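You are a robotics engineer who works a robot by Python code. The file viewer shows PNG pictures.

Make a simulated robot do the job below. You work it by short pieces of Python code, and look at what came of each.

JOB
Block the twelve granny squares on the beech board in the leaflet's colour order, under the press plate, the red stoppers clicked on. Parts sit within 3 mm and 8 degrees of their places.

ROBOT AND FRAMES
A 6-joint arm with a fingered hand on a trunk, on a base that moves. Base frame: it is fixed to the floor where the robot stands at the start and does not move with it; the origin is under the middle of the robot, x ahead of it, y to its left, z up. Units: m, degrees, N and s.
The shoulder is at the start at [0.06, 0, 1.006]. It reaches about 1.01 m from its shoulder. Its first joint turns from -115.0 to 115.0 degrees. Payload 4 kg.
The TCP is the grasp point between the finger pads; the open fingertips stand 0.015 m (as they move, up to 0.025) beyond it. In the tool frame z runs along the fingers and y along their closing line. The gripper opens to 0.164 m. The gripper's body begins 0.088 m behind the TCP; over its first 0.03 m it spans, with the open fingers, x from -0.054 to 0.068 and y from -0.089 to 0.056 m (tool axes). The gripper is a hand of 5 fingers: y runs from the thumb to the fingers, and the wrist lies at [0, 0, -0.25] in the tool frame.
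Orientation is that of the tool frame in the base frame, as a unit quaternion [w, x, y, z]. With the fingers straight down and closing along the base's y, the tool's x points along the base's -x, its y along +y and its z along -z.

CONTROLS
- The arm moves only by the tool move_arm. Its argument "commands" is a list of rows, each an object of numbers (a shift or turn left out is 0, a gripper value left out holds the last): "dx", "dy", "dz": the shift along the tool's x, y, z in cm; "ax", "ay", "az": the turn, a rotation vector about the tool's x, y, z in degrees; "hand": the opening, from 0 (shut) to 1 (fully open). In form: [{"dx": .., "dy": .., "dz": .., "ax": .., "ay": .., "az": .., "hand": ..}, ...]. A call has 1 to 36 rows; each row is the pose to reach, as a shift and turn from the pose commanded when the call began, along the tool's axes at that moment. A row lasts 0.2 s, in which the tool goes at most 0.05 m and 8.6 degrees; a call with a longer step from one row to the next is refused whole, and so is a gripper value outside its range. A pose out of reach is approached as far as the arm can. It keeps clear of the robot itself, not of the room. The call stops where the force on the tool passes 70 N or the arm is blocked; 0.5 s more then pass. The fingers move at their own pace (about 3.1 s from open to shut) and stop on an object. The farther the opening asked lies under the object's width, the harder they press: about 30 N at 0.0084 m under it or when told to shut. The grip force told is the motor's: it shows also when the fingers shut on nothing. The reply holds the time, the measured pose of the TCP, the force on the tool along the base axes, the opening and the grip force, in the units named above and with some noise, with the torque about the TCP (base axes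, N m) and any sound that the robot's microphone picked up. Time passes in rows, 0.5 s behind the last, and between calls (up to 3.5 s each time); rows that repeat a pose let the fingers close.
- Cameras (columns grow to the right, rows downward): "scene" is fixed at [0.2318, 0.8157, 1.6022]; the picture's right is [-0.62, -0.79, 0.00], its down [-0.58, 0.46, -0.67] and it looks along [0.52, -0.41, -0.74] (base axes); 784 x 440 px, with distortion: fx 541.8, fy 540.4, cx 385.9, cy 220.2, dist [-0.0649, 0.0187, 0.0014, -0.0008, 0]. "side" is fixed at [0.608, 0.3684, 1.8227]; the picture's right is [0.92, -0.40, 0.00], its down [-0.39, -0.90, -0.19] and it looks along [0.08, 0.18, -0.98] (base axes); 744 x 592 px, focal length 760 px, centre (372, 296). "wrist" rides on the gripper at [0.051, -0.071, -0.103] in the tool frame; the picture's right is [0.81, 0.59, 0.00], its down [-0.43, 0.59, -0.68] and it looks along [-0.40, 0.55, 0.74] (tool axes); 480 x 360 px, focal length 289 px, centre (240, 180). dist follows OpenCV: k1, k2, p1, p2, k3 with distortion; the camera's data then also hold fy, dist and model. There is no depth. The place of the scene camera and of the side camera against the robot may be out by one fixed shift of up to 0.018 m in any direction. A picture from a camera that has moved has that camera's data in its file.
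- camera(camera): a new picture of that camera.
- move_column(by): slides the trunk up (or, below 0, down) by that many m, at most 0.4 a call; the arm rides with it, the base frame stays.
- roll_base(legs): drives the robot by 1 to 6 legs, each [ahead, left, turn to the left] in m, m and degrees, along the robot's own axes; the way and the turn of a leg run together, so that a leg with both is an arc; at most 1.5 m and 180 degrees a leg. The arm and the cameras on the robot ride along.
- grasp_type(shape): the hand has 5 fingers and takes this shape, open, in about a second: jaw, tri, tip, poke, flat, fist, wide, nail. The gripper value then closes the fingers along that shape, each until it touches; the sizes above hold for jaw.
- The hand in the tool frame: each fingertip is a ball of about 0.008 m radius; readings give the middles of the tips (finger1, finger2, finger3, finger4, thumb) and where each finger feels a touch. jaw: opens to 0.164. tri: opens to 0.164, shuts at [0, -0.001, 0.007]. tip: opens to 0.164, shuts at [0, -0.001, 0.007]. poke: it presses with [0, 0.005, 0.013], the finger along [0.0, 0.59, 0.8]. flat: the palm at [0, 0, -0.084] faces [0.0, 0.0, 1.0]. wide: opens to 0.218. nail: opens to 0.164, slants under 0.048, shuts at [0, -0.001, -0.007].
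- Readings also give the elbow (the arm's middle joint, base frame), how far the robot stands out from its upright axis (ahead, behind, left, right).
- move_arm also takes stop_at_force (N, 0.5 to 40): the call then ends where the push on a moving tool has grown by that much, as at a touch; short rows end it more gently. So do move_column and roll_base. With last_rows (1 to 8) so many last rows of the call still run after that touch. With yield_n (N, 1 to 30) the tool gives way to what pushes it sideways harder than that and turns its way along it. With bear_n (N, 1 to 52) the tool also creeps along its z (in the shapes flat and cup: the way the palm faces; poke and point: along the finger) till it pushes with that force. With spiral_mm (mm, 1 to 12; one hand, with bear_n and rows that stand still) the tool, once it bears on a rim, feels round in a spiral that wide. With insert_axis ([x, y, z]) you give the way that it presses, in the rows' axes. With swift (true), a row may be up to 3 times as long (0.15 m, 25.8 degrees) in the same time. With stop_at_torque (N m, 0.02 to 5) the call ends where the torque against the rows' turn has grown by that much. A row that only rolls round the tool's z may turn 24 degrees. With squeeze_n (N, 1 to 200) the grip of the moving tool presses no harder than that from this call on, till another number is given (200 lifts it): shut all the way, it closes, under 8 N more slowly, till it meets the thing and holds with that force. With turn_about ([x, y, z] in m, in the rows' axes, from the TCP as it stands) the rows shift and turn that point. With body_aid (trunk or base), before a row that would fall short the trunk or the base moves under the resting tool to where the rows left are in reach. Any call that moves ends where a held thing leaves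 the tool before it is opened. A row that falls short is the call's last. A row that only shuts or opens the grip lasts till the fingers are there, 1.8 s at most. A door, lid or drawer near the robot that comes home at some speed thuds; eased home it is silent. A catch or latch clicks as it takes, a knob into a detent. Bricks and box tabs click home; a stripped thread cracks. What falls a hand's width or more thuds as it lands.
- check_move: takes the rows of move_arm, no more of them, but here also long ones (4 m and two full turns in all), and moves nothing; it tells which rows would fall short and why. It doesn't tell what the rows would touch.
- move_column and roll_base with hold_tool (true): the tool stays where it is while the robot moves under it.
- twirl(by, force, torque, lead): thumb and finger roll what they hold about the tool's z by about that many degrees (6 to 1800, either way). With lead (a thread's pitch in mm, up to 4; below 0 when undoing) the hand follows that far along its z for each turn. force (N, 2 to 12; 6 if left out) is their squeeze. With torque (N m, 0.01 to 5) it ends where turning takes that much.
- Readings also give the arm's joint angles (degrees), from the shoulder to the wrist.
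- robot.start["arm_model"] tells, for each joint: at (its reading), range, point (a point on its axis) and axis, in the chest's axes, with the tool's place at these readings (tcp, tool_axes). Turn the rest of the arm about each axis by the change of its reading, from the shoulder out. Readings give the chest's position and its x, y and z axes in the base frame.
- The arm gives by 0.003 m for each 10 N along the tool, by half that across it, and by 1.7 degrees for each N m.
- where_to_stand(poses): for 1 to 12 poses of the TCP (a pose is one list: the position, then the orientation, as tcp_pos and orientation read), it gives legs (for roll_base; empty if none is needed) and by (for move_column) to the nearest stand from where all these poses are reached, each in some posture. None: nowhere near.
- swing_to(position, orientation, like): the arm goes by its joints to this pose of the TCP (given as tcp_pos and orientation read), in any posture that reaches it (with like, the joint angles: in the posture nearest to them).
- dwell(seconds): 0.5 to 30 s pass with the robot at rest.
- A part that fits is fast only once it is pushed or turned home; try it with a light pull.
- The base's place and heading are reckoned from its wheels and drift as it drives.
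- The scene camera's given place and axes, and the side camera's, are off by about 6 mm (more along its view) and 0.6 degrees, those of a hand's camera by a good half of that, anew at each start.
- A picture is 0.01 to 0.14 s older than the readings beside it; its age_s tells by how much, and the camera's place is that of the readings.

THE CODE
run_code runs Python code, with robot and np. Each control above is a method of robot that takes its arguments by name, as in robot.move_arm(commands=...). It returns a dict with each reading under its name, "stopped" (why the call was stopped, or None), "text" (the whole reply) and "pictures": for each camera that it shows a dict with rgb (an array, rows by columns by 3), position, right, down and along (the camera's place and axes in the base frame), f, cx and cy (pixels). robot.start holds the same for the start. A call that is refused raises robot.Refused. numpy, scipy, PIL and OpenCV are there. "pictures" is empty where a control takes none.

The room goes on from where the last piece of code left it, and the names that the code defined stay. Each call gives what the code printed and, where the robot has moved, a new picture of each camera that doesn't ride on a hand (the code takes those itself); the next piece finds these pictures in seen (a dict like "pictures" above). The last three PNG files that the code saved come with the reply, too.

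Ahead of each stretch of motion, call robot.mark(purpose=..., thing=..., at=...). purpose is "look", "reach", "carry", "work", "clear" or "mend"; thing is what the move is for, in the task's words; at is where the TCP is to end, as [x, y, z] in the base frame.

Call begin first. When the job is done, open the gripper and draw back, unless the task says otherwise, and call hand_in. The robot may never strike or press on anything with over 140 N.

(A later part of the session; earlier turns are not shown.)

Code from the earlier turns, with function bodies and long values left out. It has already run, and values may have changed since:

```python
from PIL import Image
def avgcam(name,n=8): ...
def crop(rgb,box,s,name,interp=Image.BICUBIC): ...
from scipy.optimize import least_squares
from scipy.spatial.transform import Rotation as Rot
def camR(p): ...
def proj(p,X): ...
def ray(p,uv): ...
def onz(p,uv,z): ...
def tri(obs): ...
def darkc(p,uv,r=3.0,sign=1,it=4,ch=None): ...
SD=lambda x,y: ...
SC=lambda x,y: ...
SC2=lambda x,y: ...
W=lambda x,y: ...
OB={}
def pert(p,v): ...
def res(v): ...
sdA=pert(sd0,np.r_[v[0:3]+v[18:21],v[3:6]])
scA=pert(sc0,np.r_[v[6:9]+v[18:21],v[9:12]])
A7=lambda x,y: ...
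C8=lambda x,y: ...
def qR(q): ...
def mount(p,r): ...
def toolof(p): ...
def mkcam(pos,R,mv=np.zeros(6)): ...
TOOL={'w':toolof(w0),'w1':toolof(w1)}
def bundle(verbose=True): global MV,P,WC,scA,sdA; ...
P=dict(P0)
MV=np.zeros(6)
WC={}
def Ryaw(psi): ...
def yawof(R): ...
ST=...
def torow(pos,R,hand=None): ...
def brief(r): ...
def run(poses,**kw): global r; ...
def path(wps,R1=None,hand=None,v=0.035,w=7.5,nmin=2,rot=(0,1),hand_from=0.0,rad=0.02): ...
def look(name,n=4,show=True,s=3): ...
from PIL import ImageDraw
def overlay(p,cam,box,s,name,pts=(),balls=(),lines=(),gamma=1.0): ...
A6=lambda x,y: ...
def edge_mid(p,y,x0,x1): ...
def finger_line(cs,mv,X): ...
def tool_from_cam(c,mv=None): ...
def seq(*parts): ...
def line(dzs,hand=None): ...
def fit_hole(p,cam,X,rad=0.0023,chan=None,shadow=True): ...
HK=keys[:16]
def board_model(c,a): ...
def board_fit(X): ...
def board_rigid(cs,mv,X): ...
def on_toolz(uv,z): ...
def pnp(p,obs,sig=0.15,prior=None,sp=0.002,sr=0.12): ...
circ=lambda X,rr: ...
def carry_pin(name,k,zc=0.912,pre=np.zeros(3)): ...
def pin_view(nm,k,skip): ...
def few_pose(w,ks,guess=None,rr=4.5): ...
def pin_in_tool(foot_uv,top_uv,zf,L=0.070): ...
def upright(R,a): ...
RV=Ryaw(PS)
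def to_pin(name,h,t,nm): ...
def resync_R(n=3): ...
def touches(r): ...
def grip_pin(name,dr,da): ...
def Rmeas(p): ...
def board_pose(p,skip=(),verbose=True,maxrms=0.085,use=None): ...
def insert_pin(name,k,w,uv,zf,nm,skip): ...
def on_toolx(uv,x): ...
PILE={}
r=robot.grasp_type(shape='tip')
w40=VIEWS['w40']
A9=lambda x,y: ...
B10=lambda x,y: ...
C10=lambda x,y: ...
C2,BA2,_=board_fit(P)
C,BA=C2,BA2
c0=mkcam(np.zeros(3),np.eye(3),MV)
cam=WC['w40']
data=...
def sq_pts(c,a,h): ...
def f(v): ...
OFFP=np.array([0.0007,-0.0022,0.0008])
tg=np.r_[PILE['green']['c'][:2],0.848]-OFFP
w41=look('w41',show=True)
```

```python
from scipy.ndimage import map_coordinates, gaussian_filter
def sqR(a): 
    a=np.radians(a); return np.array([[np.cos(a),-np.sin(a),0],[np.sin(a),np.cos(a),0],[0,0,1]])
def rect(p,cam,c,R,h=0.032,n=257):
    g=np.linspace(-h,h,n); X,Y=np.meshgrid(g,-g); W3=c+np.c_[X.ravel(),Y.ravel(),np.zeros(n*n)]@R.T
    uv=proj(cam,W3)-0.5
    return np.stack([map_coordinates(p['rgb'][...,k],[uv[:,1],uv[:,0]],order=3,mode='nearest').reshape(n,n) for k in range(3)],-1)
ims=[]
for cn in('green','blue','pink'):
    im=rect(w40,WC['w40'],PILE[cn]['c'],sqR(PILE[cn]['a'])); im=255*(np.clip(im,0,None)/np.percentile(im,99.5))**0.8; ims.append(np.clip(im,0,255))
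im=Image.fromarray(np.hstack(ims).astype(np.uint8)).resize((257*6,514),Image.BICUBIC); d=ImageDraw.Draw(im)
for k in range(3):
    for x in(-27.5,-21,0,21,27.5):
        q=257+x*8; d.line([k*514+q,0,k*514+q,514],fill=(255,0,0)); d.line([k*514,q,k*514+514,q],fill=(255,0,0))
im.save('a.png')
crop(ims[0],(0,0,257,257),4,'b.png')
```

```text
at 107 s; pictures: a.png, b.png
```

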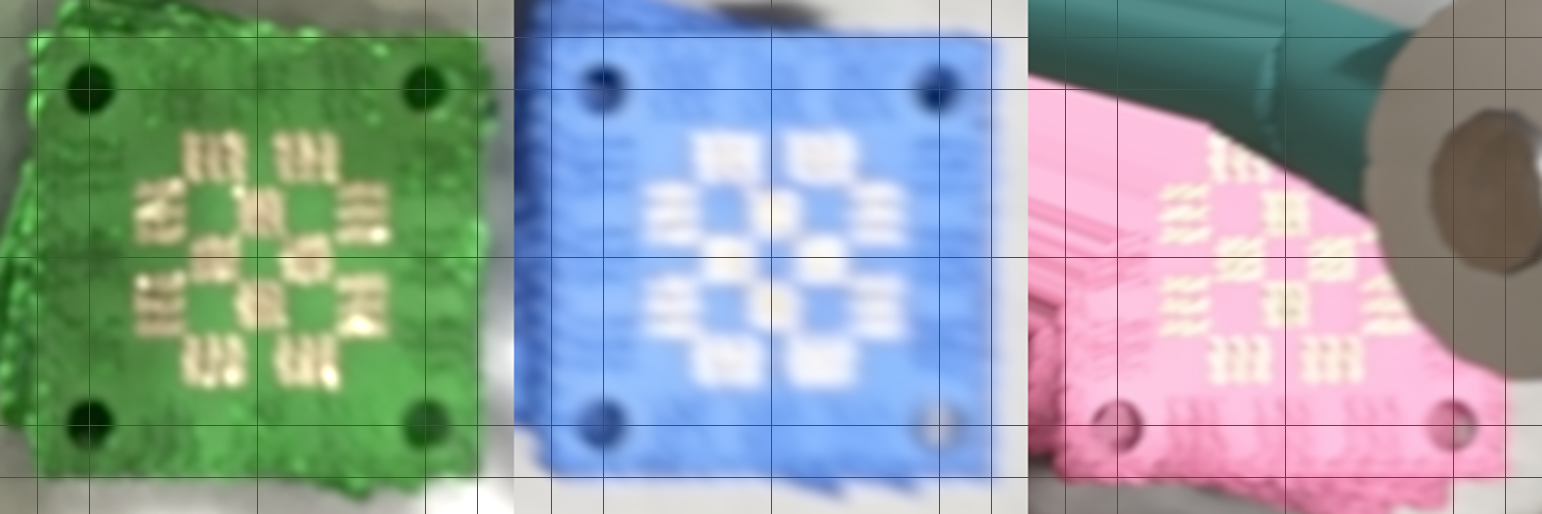

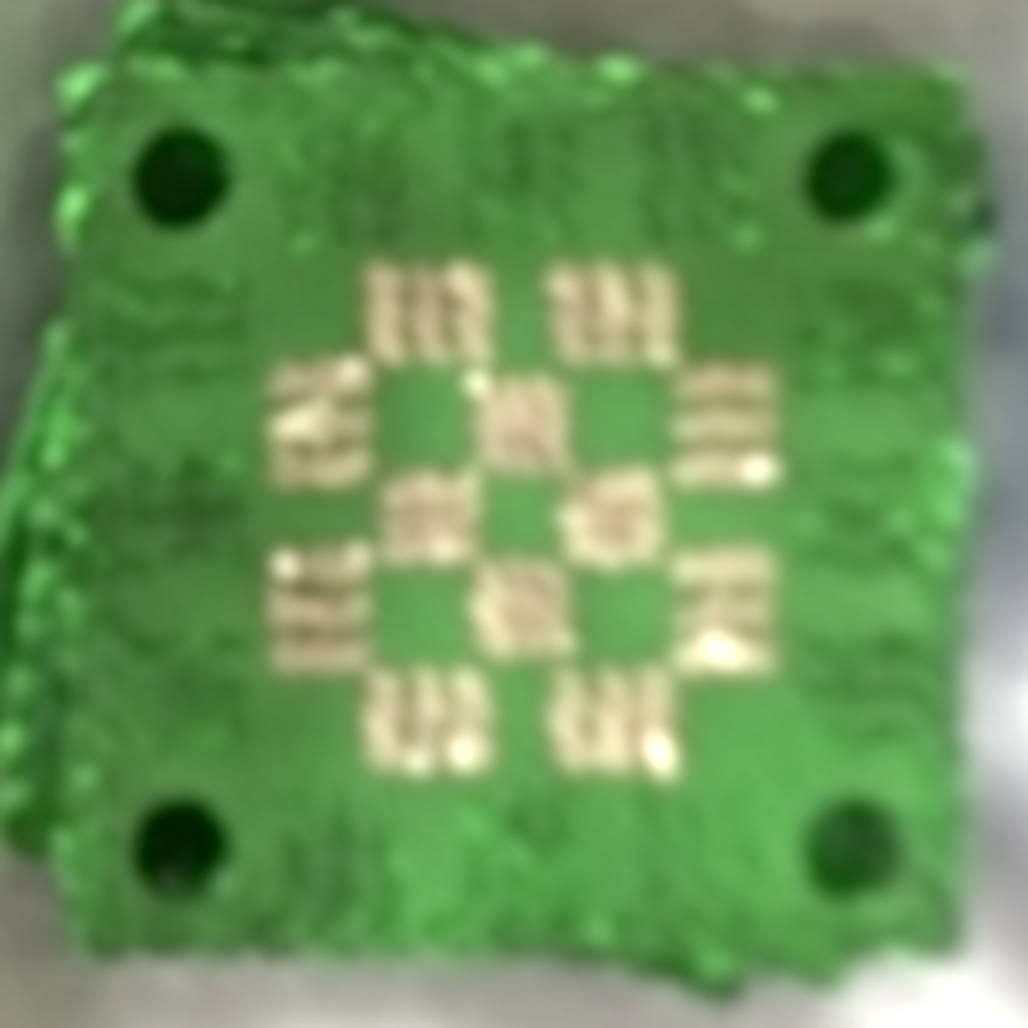

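```python
from scipy.special import erf
TP=dict(a=5.75,s=2.85,b=12.7,w=3.95,h=3.1,dz=0.9)
def templ(x,y,sig,T=None):
    T=T or TP; e=lambda u,c,h:0.5*(erf((u-c+h)/(1.414*sig))-erf((u-c-h)/(1.414*sig)))
    ax,ay=np.abs(x),np.abs(y); ea=lambda u,c,h:e(u,c,h)+e(u,-c,h)
    return ea(ax,T['a'],T['s'])*e(ay,0,T['s'])+ea(ay,T['a'],T['s'])*e(ax,0,T['s'])+ea(ax,T['a'],T['w'])*e(ay,T['b'],T['h'])+ea(ay,T['a'],T['w'])*e(ax,T['b'],T['h'])
def fit_sq(p,cam,c,R,sz=0.0005,st=0.3,sxy=0.01,T=None,fitT=False,mask=None,verbose=True,search=False):
    """c: centre in the hole plane, R: axes (z up, the face's normal). returns c,R"""
    T=dict(T or TP); Rc=camR(cam); o=cam['position']; rgb=p['rgb'].astype(float)
    def local(c,R,D,dz):
        n=R[:,2]; t=((c+n*dz*1e-3-o)@n)/(D@n); q=(o+D*t[:,None]-c)@R*1e3; return q[:,0],q[:,1]
    for rnd in range(3):
        uv=proj(cam,c+np.array([[sx,sy,0] for sx in(-.02,.02) for sy in(-.02,.02)])@R.T)
        x0,y0=np.maximum(uv.min(0).astype(int),0); x1,y1=np.minimum(uv.max(0).astype(int)+1,rgb.shape[1::-1])
        Y,X=np.mgrid[y0:y1,x0:x1]; px=rgb[Y,X].reshape(-1,3)
        D=np.c_[(X.ravel()+.5-cam['cx'])/cam['f'],(Y.ravel()+.5-cam['cy'])/cam['f'],np.ones(X.size)]@Rc.T
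        lx,ly=local(c,R,D,T['dz']); m=(np.abs(lx)<18.5)&(np.abs(ly)<18.5)&(np.abs(lx)+np.abs(ly)<31)
        if mask is not None: m&=mask(X.ravel(),Y.ravel())
        D=D[m]; px=px[m]; ch=px/px.sum(1,keepdims=True); ch=ch-ch.mean(0)
        if rnd==0: c_in,R_in=c.copy(),R.copy()
        def resid(c,R,sig,T):
            lx,ly=local(c,R,D,T['dz']); t=templ(lx,ly,sig,T); A=np.c_[np.ones(len(t)),lx,ly,t]
            co=np.linalg.lstsq(A,ch,rcond=None)[0]; dv=co[3]/(np.linalg.norm(co[3])+1e-9)
            return (ch-A@co)@dv/(ch@dv).std()
        if search and rnd==0:
            best=min(((np.sum(resid(c+R@[dx*1e-3,dy*1e-3,0],R@sqR(da),1.2,T)**2),dx,dy,da) for dx in range(-6,7,2) for dy in range(-6,7,2) for da in(-12,-6,0,6,12)))
            c=c+R@[best[1]*1e-3,best[2]*1e-3,0]; R=R@sqR(best[3]); continue
        ks=['a','s','b','w','h']
        def f(v):
            c1=c+R@v[:3]*1e-3; R1=R@Rot.from_rotvec(np.radians(v[3:6])).as_matrix(); T1=dict(T)
            if fitT: T1.update(dict(zip(ks,v[7:])))
            dd=R_in.T@(c1-c_in); da=np.degrees(Rot.from_matrix(R_in.T@R1).as_rotvec())
            return np.r_[resid(c1,R1,v[6],T1)/0.8,dd[:2]/sxy,dd[2]/sz,da[:2]/st]
        s=least_squares(f,[0]*6+[0.7]+([T[k] for k in ks] if fitT else []),loss='soft_l1',diff_step=None,x_scale=1.0)
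        c=c+R@s.x[:3]*1e-3; R=R@Rot.from_rotvec(np.radians(s.x[3:6])).as_matrix()
        if fitT: T.update(dict(zip(ks,s.x[7:])))
    q=float(np.sqrt((s.fun[:-5]**2).mean())*0.8)
    if verbose: print('sq c',np.round(c*1e3,2),'yaw',round(float(np.degrees(np.arctan2(R[1,0],R[0,0]))),2),'normal',np.round(np.degrees(R[:2,2]),2),'misfit',round(q,2),'blur',round(s.x[6],2),{k:round(float(v),2) for k,v in T.items()} if fitT else '')
    return c,R,q
for cn in('green','blue'):
    print(cn,np.round(PILE[cn]['c']*1e3,2),round(PILE[cn]['a'],2))
    fit_sq(w40,WC['w40'],PILE[cn]['c'],sqR(PILE[cn]['a']),sz=1e-5,st=0.01,fitT=True)
    fit_sq(w40,WC['w40'],PILE[cn]['c'],sqR(PILE[cn]['a']),sz=1e-5,st=0.01)
    fit_sq(w40,WC['w40'],PILE[cn]['c'],sqR(PILE[cn]['a']),sz=0.01,st=20)
def readcam(p):
    p['read']=((p['tool'][0]+np.array(p['r']['tcp_pos']))/2,Rmeas(p)); return mkcam(*p['read'],MV)
fit_sq(w41,readcam(w41),PILE['green']['c'],sqR(PILE['green']['a']),sz=1e-5,st=0.01)
fit_sq(w41,readcam(w41),PILE['green']['c'],sqR(PILE['green']['a']),sz=0.01,st=20)
```

```text
green [674.14 636.71 822.91] 16.44
sq c [674.2  636.79 822.91] yaw 16.38 normal [-0.  0.] misfit 0.17 blur 0.84 {'a': 5.75, 's': 3.3, 'b': 12.64, 'w': 4.28, 'h': 3.37, 'dz': 0.9}
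sq c [674.2  636.79 822.91] yaw 16.36 normal [-0.  0.] misfit 0.27 blur 1.04 
sq c [674.26 636.76 822.8 ] yaw 16.24 normal [-0.3  0.6] misfit 0.27 blur 1.04 
blue [772.91 656.75 823.04] 16.32
sq c [772.41 656.62 823.04] yaw 16.39 normal [-0. -0.] misfit 0.2 blur 1.35 {'a': 5.8, 's': 3.33, 'b': 12.66, 'w': 4.26, 'h': 3.22, 'dz': 0.9}
sq c [772.41 656.62 823.04] yaw 16.4 normal [-0. -0.] misfit 0.27 blur 1.67 
sq c [773.47 656.57 822.13] yaw 16.45 normal [-0.41 -0.09] misfit 0.27 blur 1.66 
sq c [672.75 637.07 822.91] yaw 16.68 normal [ 0. -0.] misfit 0.28 blur 0.9 
sq c [673.25 636.9  822.14] yaw 16.71 normal [-0.01 -0.14] misfit 0.28 blur 0.89
at 107 s; pictures: none, as the robot has not moved
```

```python
TP.update(a=5.77,s=3.3,b=12.65,w=4.27,h=3.3)
SQT=np.array([-0.0050-0.0003,-0.0016+0.0009,0])   # the square's middle in the tool frame
def sq_in_tool(p,cw,aw,ztool=None,**kw):
    """fit a square lying level near world centre cw, yaw aw; returns its pose in the tool frame"""
    pos,R=p['read'] if 'read' in p else (readcam(p) and p['read'])
    ct=R.T@(cw-pos); Rt=R.T@sqR(aw)
    if ztool is not None: ct[2]=ztool
    kw.setdefault('sz',0.0007); kw.setdefault('st',0.15)
    ct,Rt,q=fit_sq(p,c0,ct,Rt,verbose=False,**kw)
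    Rw=R@Rt; cw=pos+R@ct; aw=np.degrees(np.arctan2(Rw[1,0],Rw[0,0]))
    print('square in tool',np.round(ct*1e3,2),'world',np.round(cw*1e3,1),'yaw',round(aw,2),'hand-sq',round(yawof(R)-aw,2),'lean',np.round(np.degrees(Rw[:2,2]),2),'misfit',round(q,2))
    p['sq']=(ct,Rt); return ct,Rt,cw,aw
def show_sq(p,name='a.png',box=(100,20,380,230),s=5,extra=(),gamma=0.65):
    ct,Rt=p['sq']; L=[[ct+Rt@[x*0.0275,y*0.0275,0] for x,y in((1,1),(-1,1),(-1,-1),(1,-1),(1,1))]]
    for x in(-1,1):
        for y in(-1,1): L.append([ct+Rt@[x*0.021+0.003*np.cos(t),y*0.021+0.003*np.sin(t),0] for t in np.linspace(0,6.3,24)])
    overlay(p,c0,box,s,name,lines=L,balls=[(np.array(t),0.008) for t in np.array(p['r']['fingertips'])[[1,2,4]]],pts=extra,gamma=gamma)
ct,Rt,cw,aw=sq_in_tool(w41,PILE['green']['c'],PILE['green']['a'])
OFFP=w41['read'][0]-ST['pos']; print(OFFP)
R1=Ryaw(aw+18-0.15); tg=np.r_[cw[:2],cw[2]+0.0078]-R1@SQT-OFFP
robot.mark(purpose='reach',thing='green square',at=tg.tolist())
run(seq(lambda:path([tg+[0,0,0.010]],R1,nmin=3),lambda:line([-0.005,-0.0085,-0.010])))
print(r['fingertips'])
w42=look('w42',show=False); sq_in_tool(w42,cw,aw); show_sq(w42)
```

```text
square in tool [-2.17  0.4  26.53] world [673.4 636.8 821.9] yaw 16.67 hand-sq -0.04 lean [ 0.   -0.02] misfit 0.17
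[-0.00101581 -0.00030877  0.00126666]
t 109.2 pos [0.672, 0.6405, 0.8283] err [ 0.  -1.4 -0.2] [ 0.05 -0.15  0.04] F [0.4, -0.7, -0.4] T [-0.01, 0.02, -0.01] w 0.0698 ff 0.0 stop None
   > joints allow a turn about the tool's z of: [150.0, -190.0]
[[0.1136, -0.037, -0.0112], [0.0253, 0.0345, 0.0058], [-0.025, 0.0338, 0.0058], [-0.1134, -0.0366, -0.0108], [-0.0003, -0.0427, 0.0073]]
w42 cam-derived tool - cmd mm [ 0.56 -0.7   0.79] deg [-0.06 -0.1  -0.11]
square in tool [-4.66 -0.6   7.32] world [674.4 636.7 821.5] yaw 16.68 hand-sq 17.81 lean [-0.25 -0.1 ] misfit 0.19
at 109 s; pictures: scene, side, a.png
```

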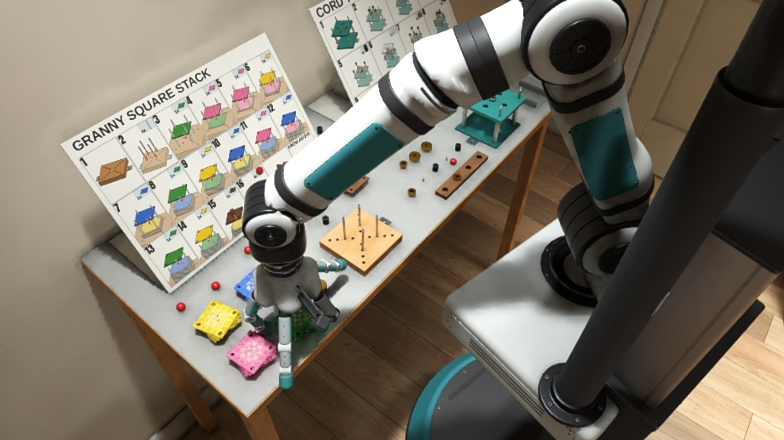

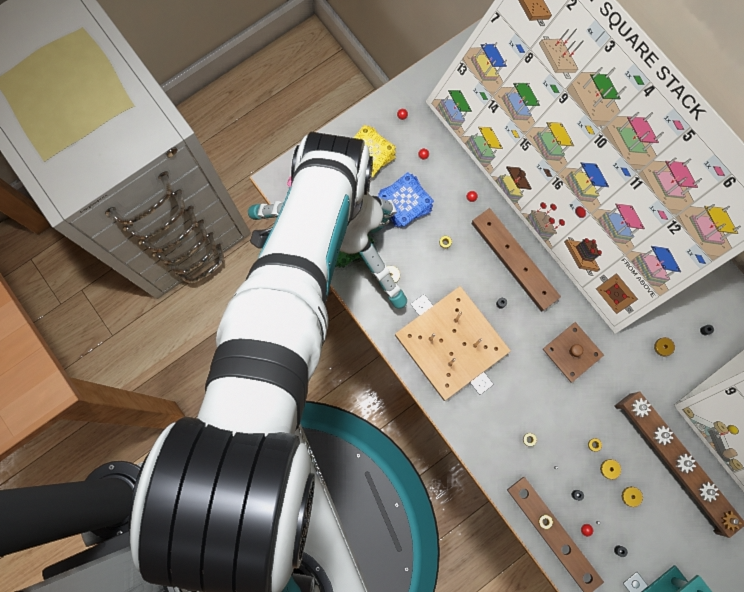

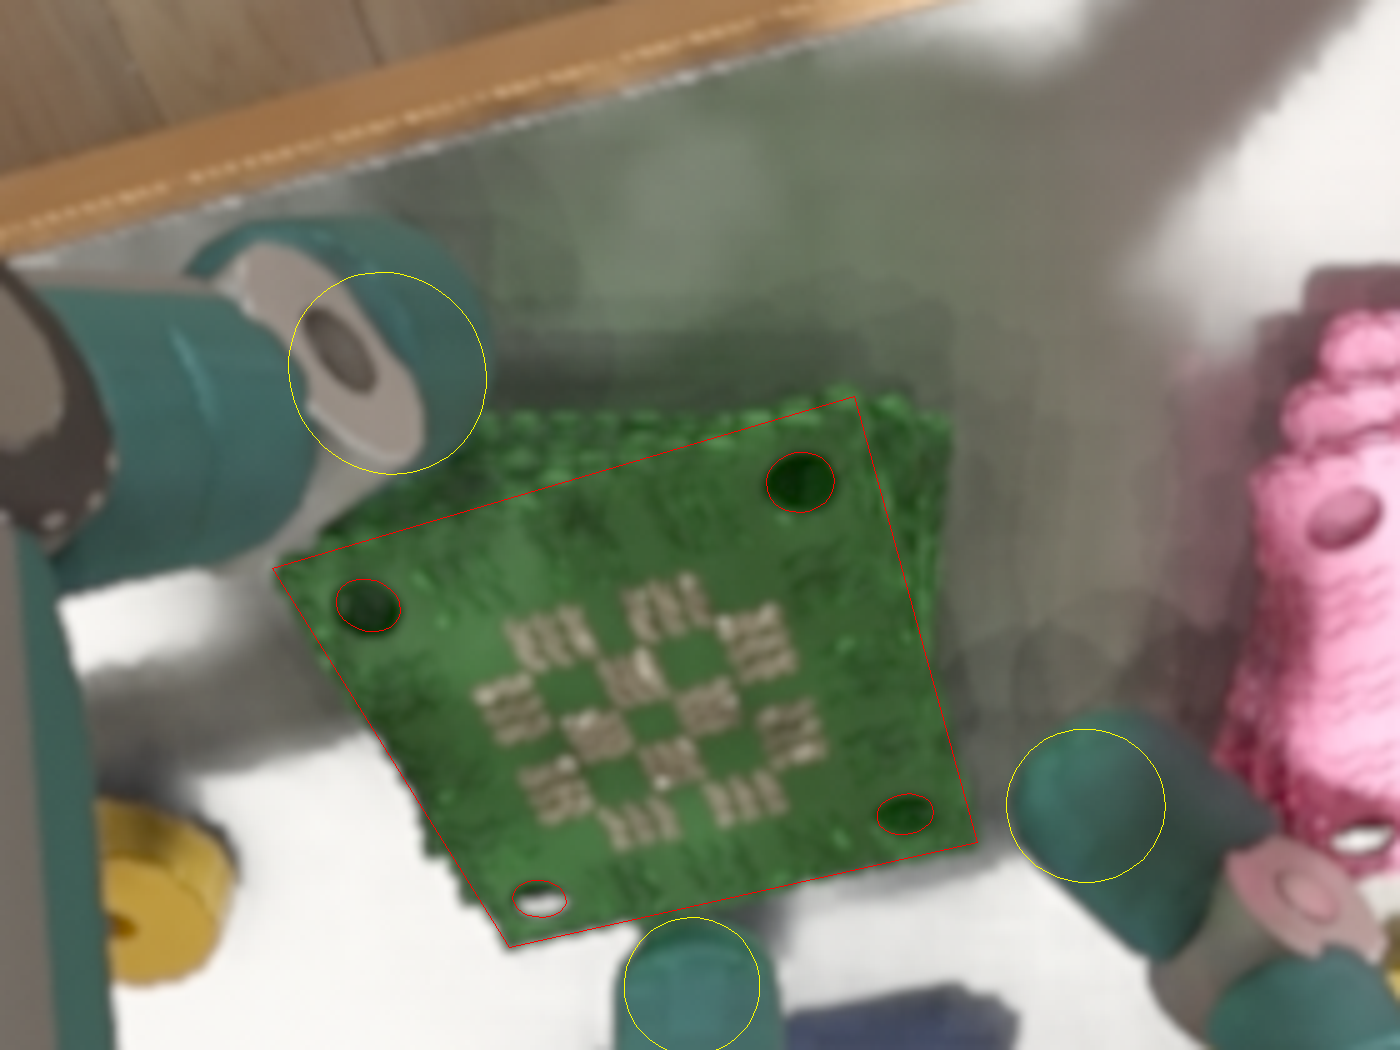

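```python
p0=ST['pos'].copy()
robot.mark(purpose='reach',thing='green square',at=p0.tolist())
run([(p0,ST['R'],0.0),(p0,ST['R'],0.0)],squeeze_n=6)
print(r['fingertips'])
w43=look('w43',show=False); sq_in_tool(w43,cw,aw,search=True); show_sq(w43)
```

```text
t 110.5 pos [0.6719, 0.6404, 0.8284] err [-0.1 -1.5 -0.1] [ 0.1  -0.05 -0.06] F [-0.5, 0.3, -1.1] T [-0.01, 0.01, -0.02] w 0.0565 ff 5.8 stop None
   > mean force: [-0.09, 0.25, 0.1]
   > touch: [-, [0.0146, 0.0275, 0.0069], [-0.019, 0.024, 0.0073], -, [-0.0024, -0.0294, 0.0058]]
   > joints allow a turn about the tool's z of: [150.0, -190.0]
[[0.1067, -0.0348, -0.0065], [0.0208, 0.029, 0.006], [-0.0207, 0.0296, 0.0057], [-0.1069, -0.0336, -0.0049], [0.0, -0.0354, 0.0059]]
w43 cam-derived tool - cmd mm [ 0.47 -0.83  1.  ] deg [-0.06 -0.1  -0.13]
square in tool [-5.28 -1.25  7.25] world [674.1 635.7 821.7] yaw 15.73 hand-sq 18.7 lean [ 0.12 -0.02] misfit 0.19
at 110 s; pictures: scene, side, a.png
```

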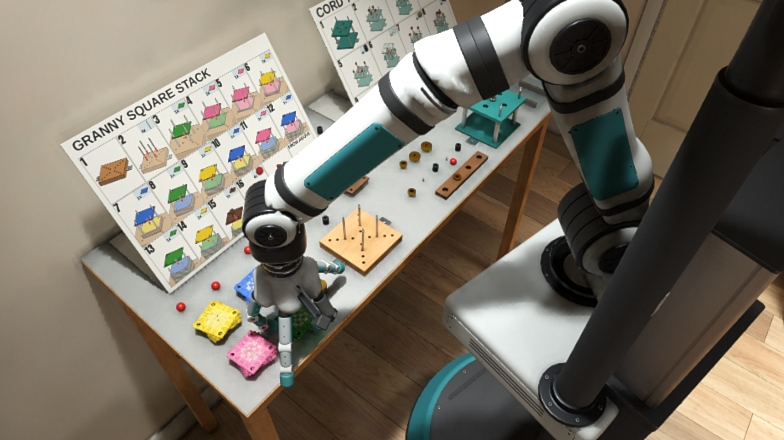

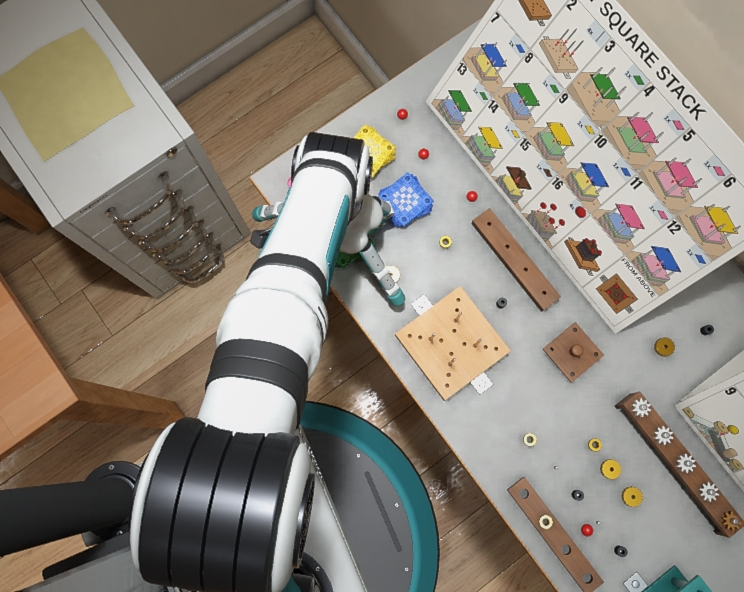

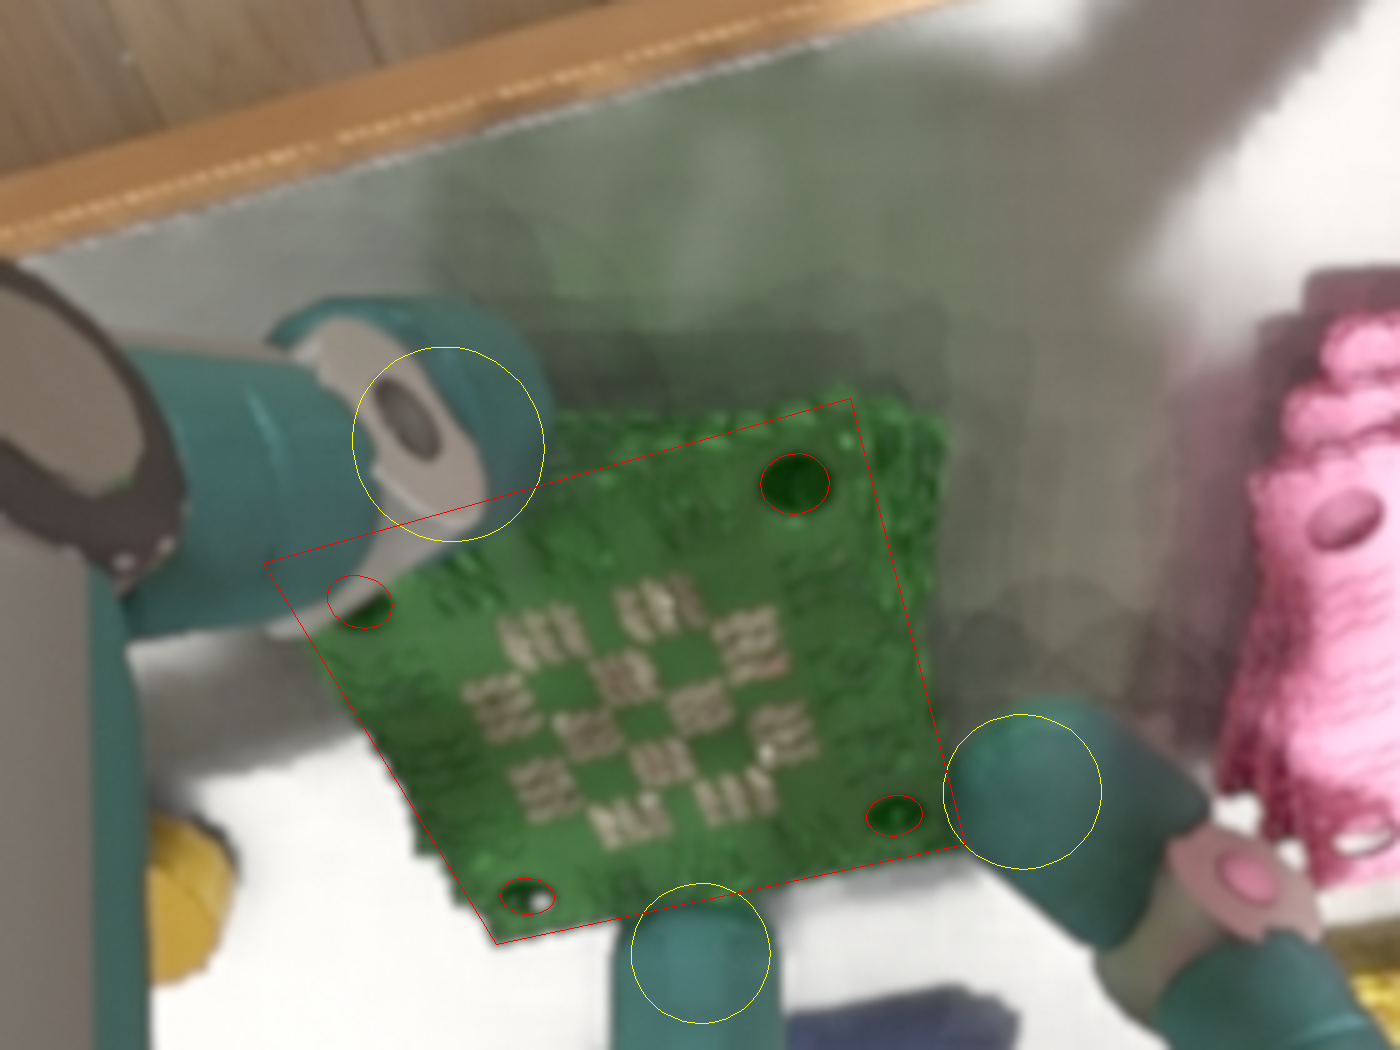

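```python
p0=ST['pos'].copy()
robot.mark(purpose='carry',thing='green square',at=(p0+[0,0,0.03]).tolist())
run(line([0.003,0.009,0.018,0.026,0.030]))
print(r['fingertips'])
w44=look('w44',show=False); readcam(w44); pos,R=w44['read']; ct,Rt=w43['sq']
sq_in_tool(w44,pos+R@ct,yawof(R)-18.7,sz=0.002,st=5); show_sq(w44)
sc=avgcam('scene'); crop(sc['rgb'],(230,270,350,380),9,'b.png')
```

```text
t 111.9 pos [0.6711, 0.6394, 0.8607] err [-0.9 -2.5  2.2] [ 0.1  -0.05 -0.06] F [0.3, 0.1, 1.1] T [-0.01, -0.04, 0.02] w 0.0564 ff 5.8 stop None
   > touch: [-, [0.0155, 0.027, 0.007], [-0.0194, 0.0234, 0.007], -, [-0.002, -0.0293, 0.0063]]
   > joints allow a turn about the tool's z of: [150.0, -190.0]
[[0.0898, -0.0289, 0.0052], [0.0208, 0.029, 0.006], [-0.0207, 0.0296, 0.0057], [-0.0929, -0.0301, 0.0044], [0.0, -0.0354, 0.0059]]
w44 cam-derived tool - cmd mm [-0.1  -2.77  1.13] deg [-0.01 -0.12 -0.21]
square in tool [-5.35 -0.98  7.63] world [673.7 634.3 852.5] yaw 15.8 hand-sq 18.59 lean [ 0.29 -0.58] misfit 0.21
at 112 s; pictures: scene, side, a.png, b.png
```

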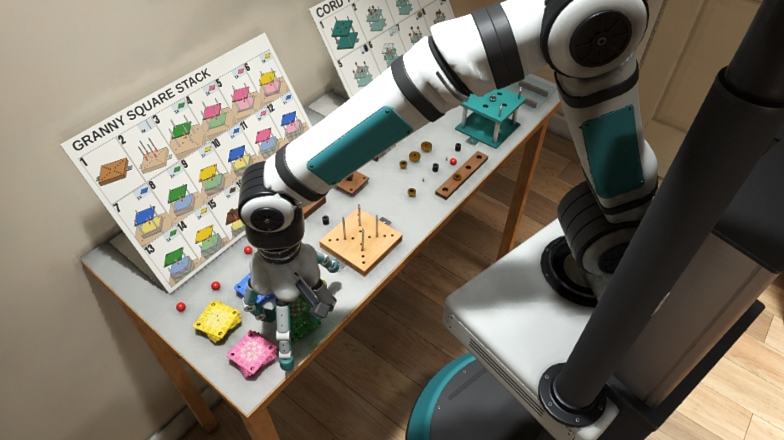

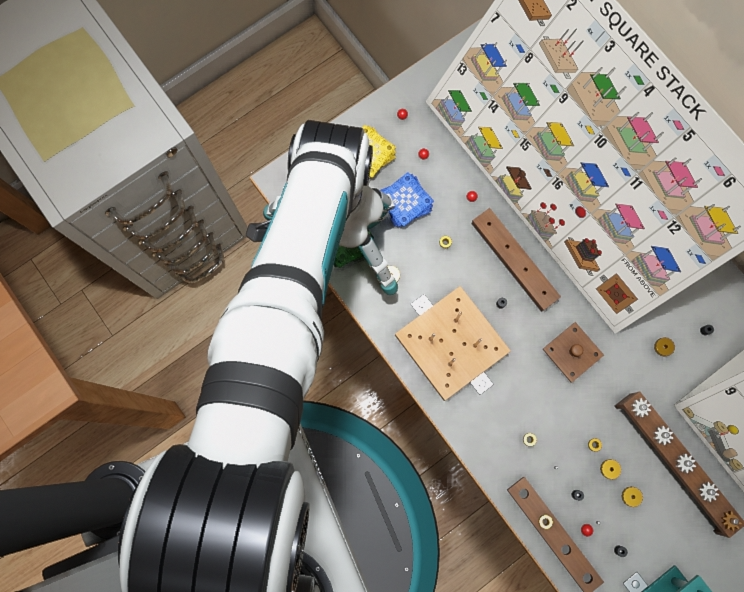

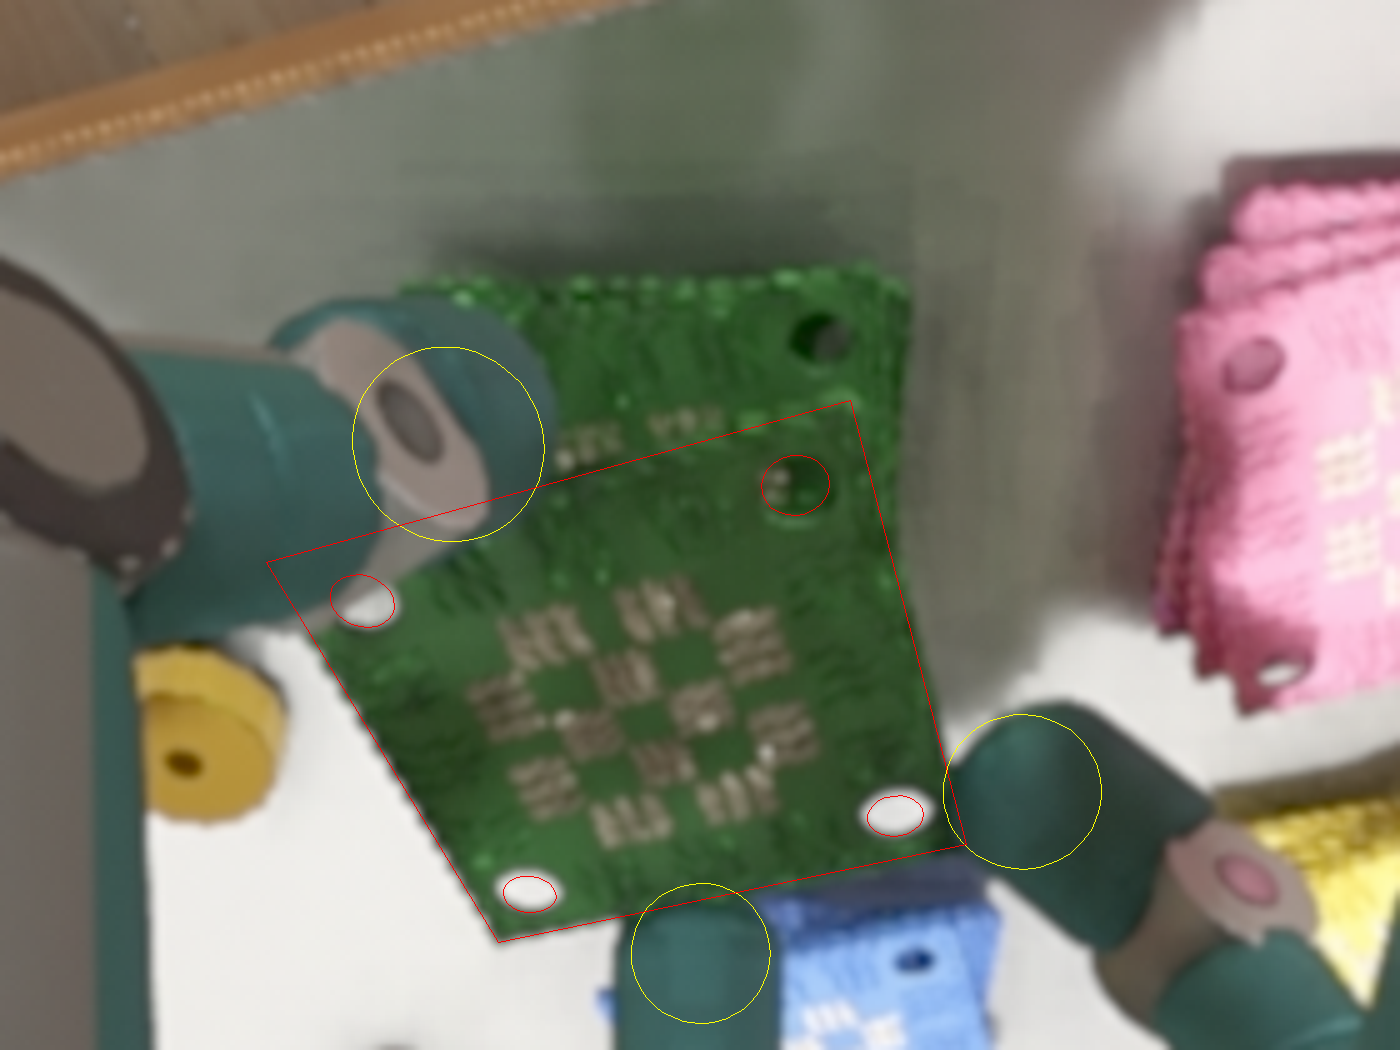

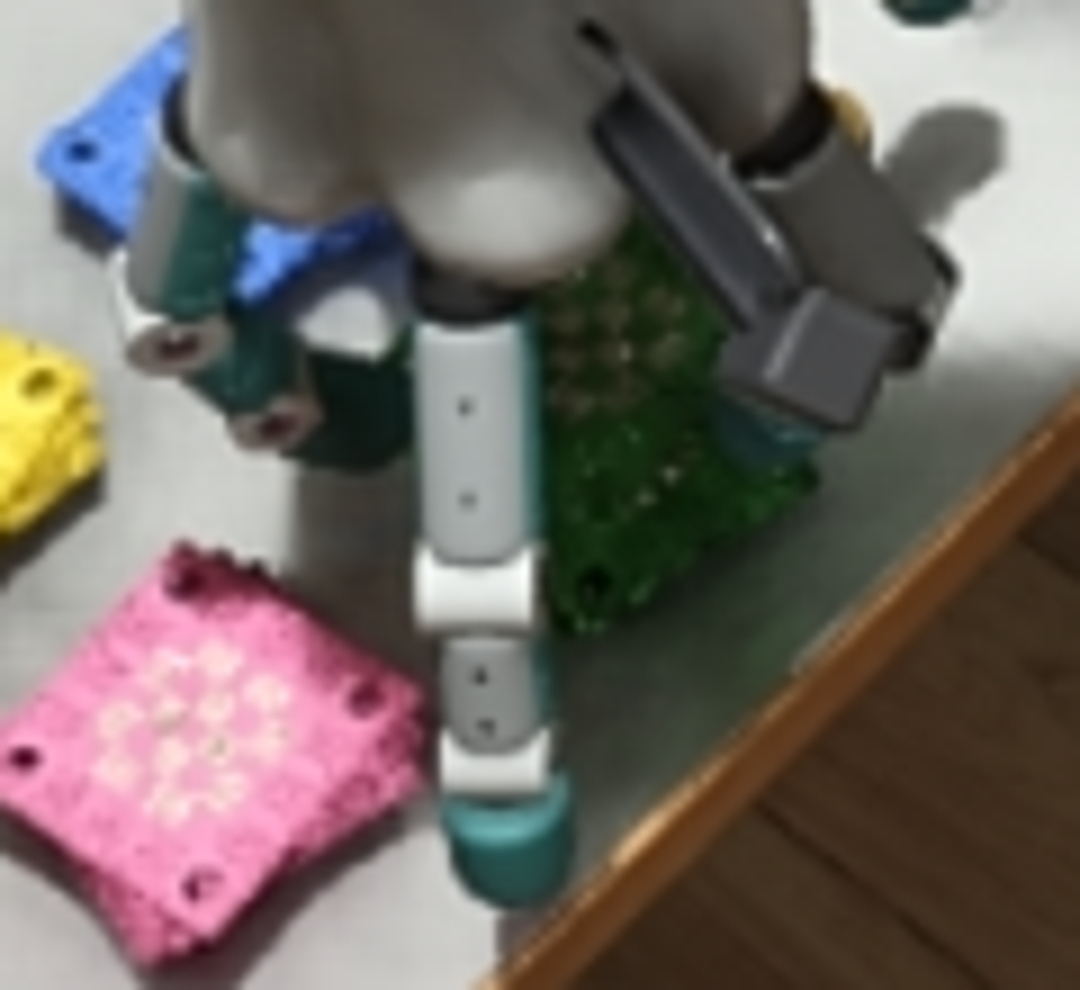

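```python
sd=avgcam('side',12); sc=avgcam('scene',12)
PK=('A1','B1','C1','D1')
overlay(sd,sdA,(420,305,490,375),16,'a.png',pts=[P[k]+[0,0,0.0605] for k in PK]+[P[k] for k in PK])
overlay(sc,scA,(335,195,390,255),19,'b.png',pts=[P[k]+[0,0,0.0605] for k in PK]+[P[k] for k in PK])
```

```text
at 112 s; pictures: a.png, b.png
```

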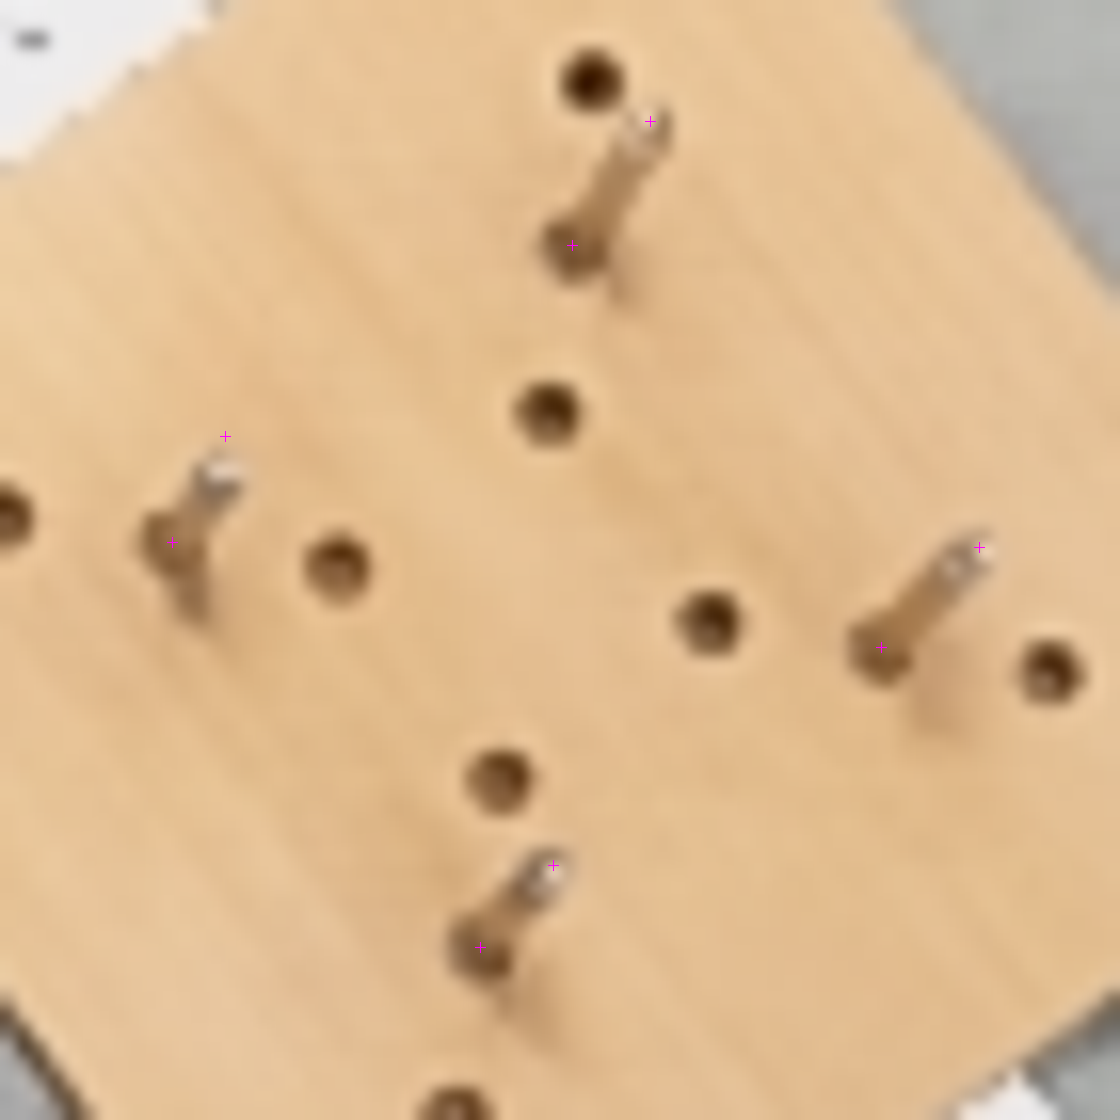

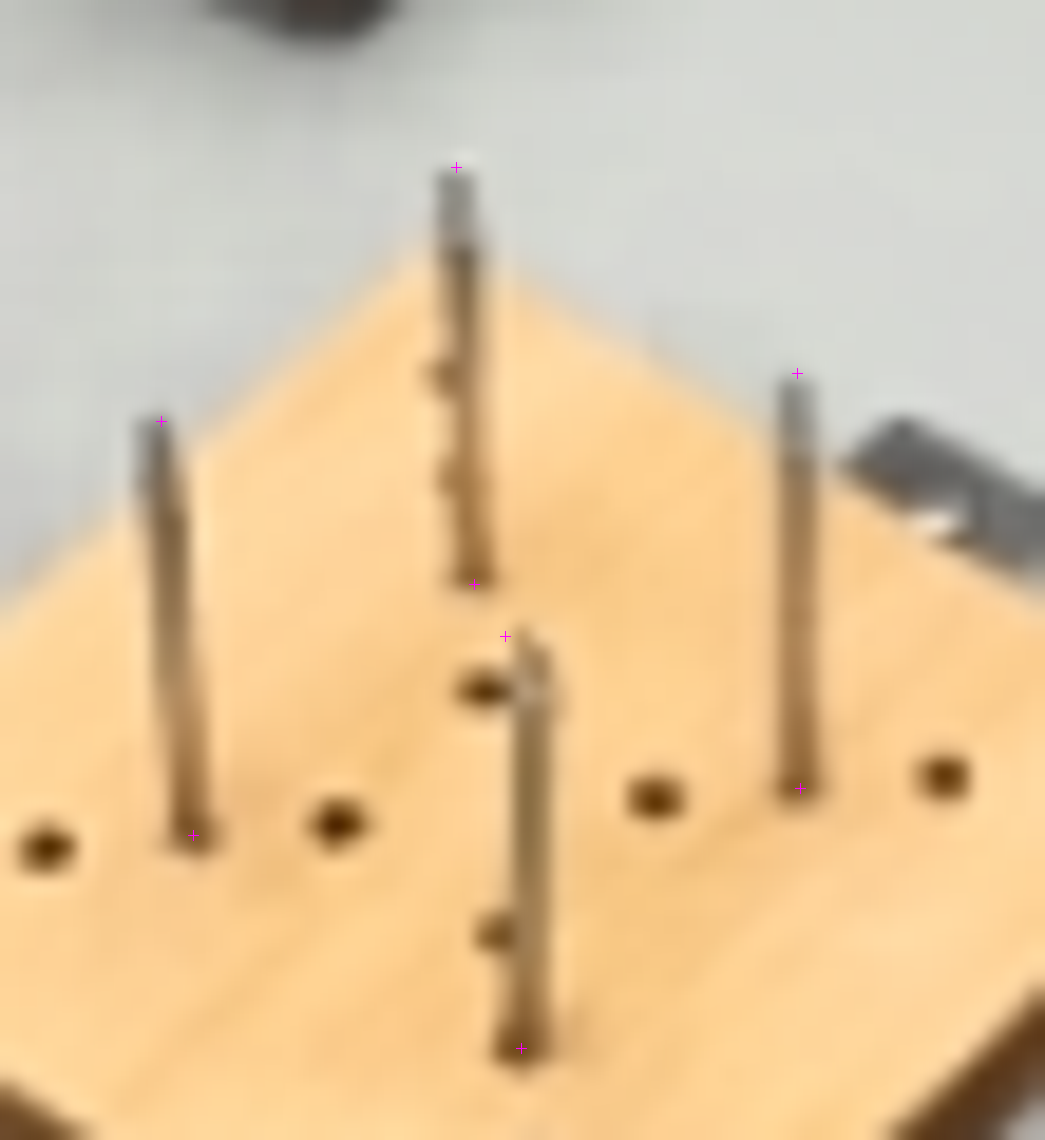

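```python
AIM=dict(d=np.array([-0.00037,-0.0006,0]),da=1.3)
BAD=np.degrees(BA); ZTOP=0.881
OFFB=np.array([0.0010,-0.0008,0.0004])
def wrap(a,m=90): return (a+m/2)%m-m/2
def sq_goal(ct,Rt,zplane,yaw_near):
    """tool pose that puts the held square on the pins' axes with its hole plane at zplane"""
    rel=yawof(RV)-np.degrees(np.arctan2(*(RV@Rt)[1::-1,0]))
    psi=BAD+AIM['da']+rel; psi=yaw_near+wrap(psi-yaw_near)
    R=Ryaw(psi); return np.r_[(C+AIM['d'])[:2],zplane]-R@ct,R
ct,Rt=w43['sq']
tg,R1=sq_goal(ct,Rt,0.8915,32); tg=tg-OFFB; print(yawof(R1))
robot.mark(purpose='carry',thing='green square',at=tg.tolist())
p0=ST['pos'].copy()
run(seq(lambda:path([p0+[0,0,0.052],np.r_[tg[:2],0.915],tg+[0,0,0.008]],R1,v=0.035,rad=0.035,rot=(0.1,0.8)),lambda:line([-0.0045,-0.007,-0.008])))
w45=look('w45',show=False); readcam(w45); pos,R=w45['read']
sq_in_tool(w45,pos+R@ct,yawof(R)-18.7,sz=0.001,st=1); 
pos,R=board_pose(w45,skip=PK)
show_sq(w45,box=(100,0,380,230),extra=[R.T@(P[k]-pos) for k in HK]+[R.T@(P[k]+[0,0,0.0605]-pos) for k in PK])
```

```text
32.85223838409894
t 114.8 pos [0.7472, 0.4559, 0.8985] err [1.1 0.3 0.1] [0.05 0.1  0.07] F [-0.5, -0.1, 0.0] T [0.01, -0.01, -0.01] w 0.0573 ff 5.6 stop None
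   > touch: [-, [0.0137, 0.0265, 0.0073], [-0.0196, 0.0239, 0.007], -, [-0.0025, -0.0285, 0.0061]]
   > joints allow a turn about the tool's z of: [170.0, -170.0]
w45 cam-derived tool - cmd mm [ 0.86 -2.49 -0.85] deg [-0.1   0.13  0.09]
square in tool [-5.39 -1.36  6.94] world [748.8 449.2 891.1] yaw 13.77 hand-sq 19.17 lean [ 0.14 -0.21] misfit 0.19
board pnp n 3 rms 0.04 tool [0.74676 0.45393 0.89833] -cmd [ 0.7  -1.65 -0.03] -read [-0.3  -0.56  0.32] rot [-0.06  0.13  0.17] ['A2', 'C2', 'C3']
at 115 s; pictures: scene, side, a.png
```

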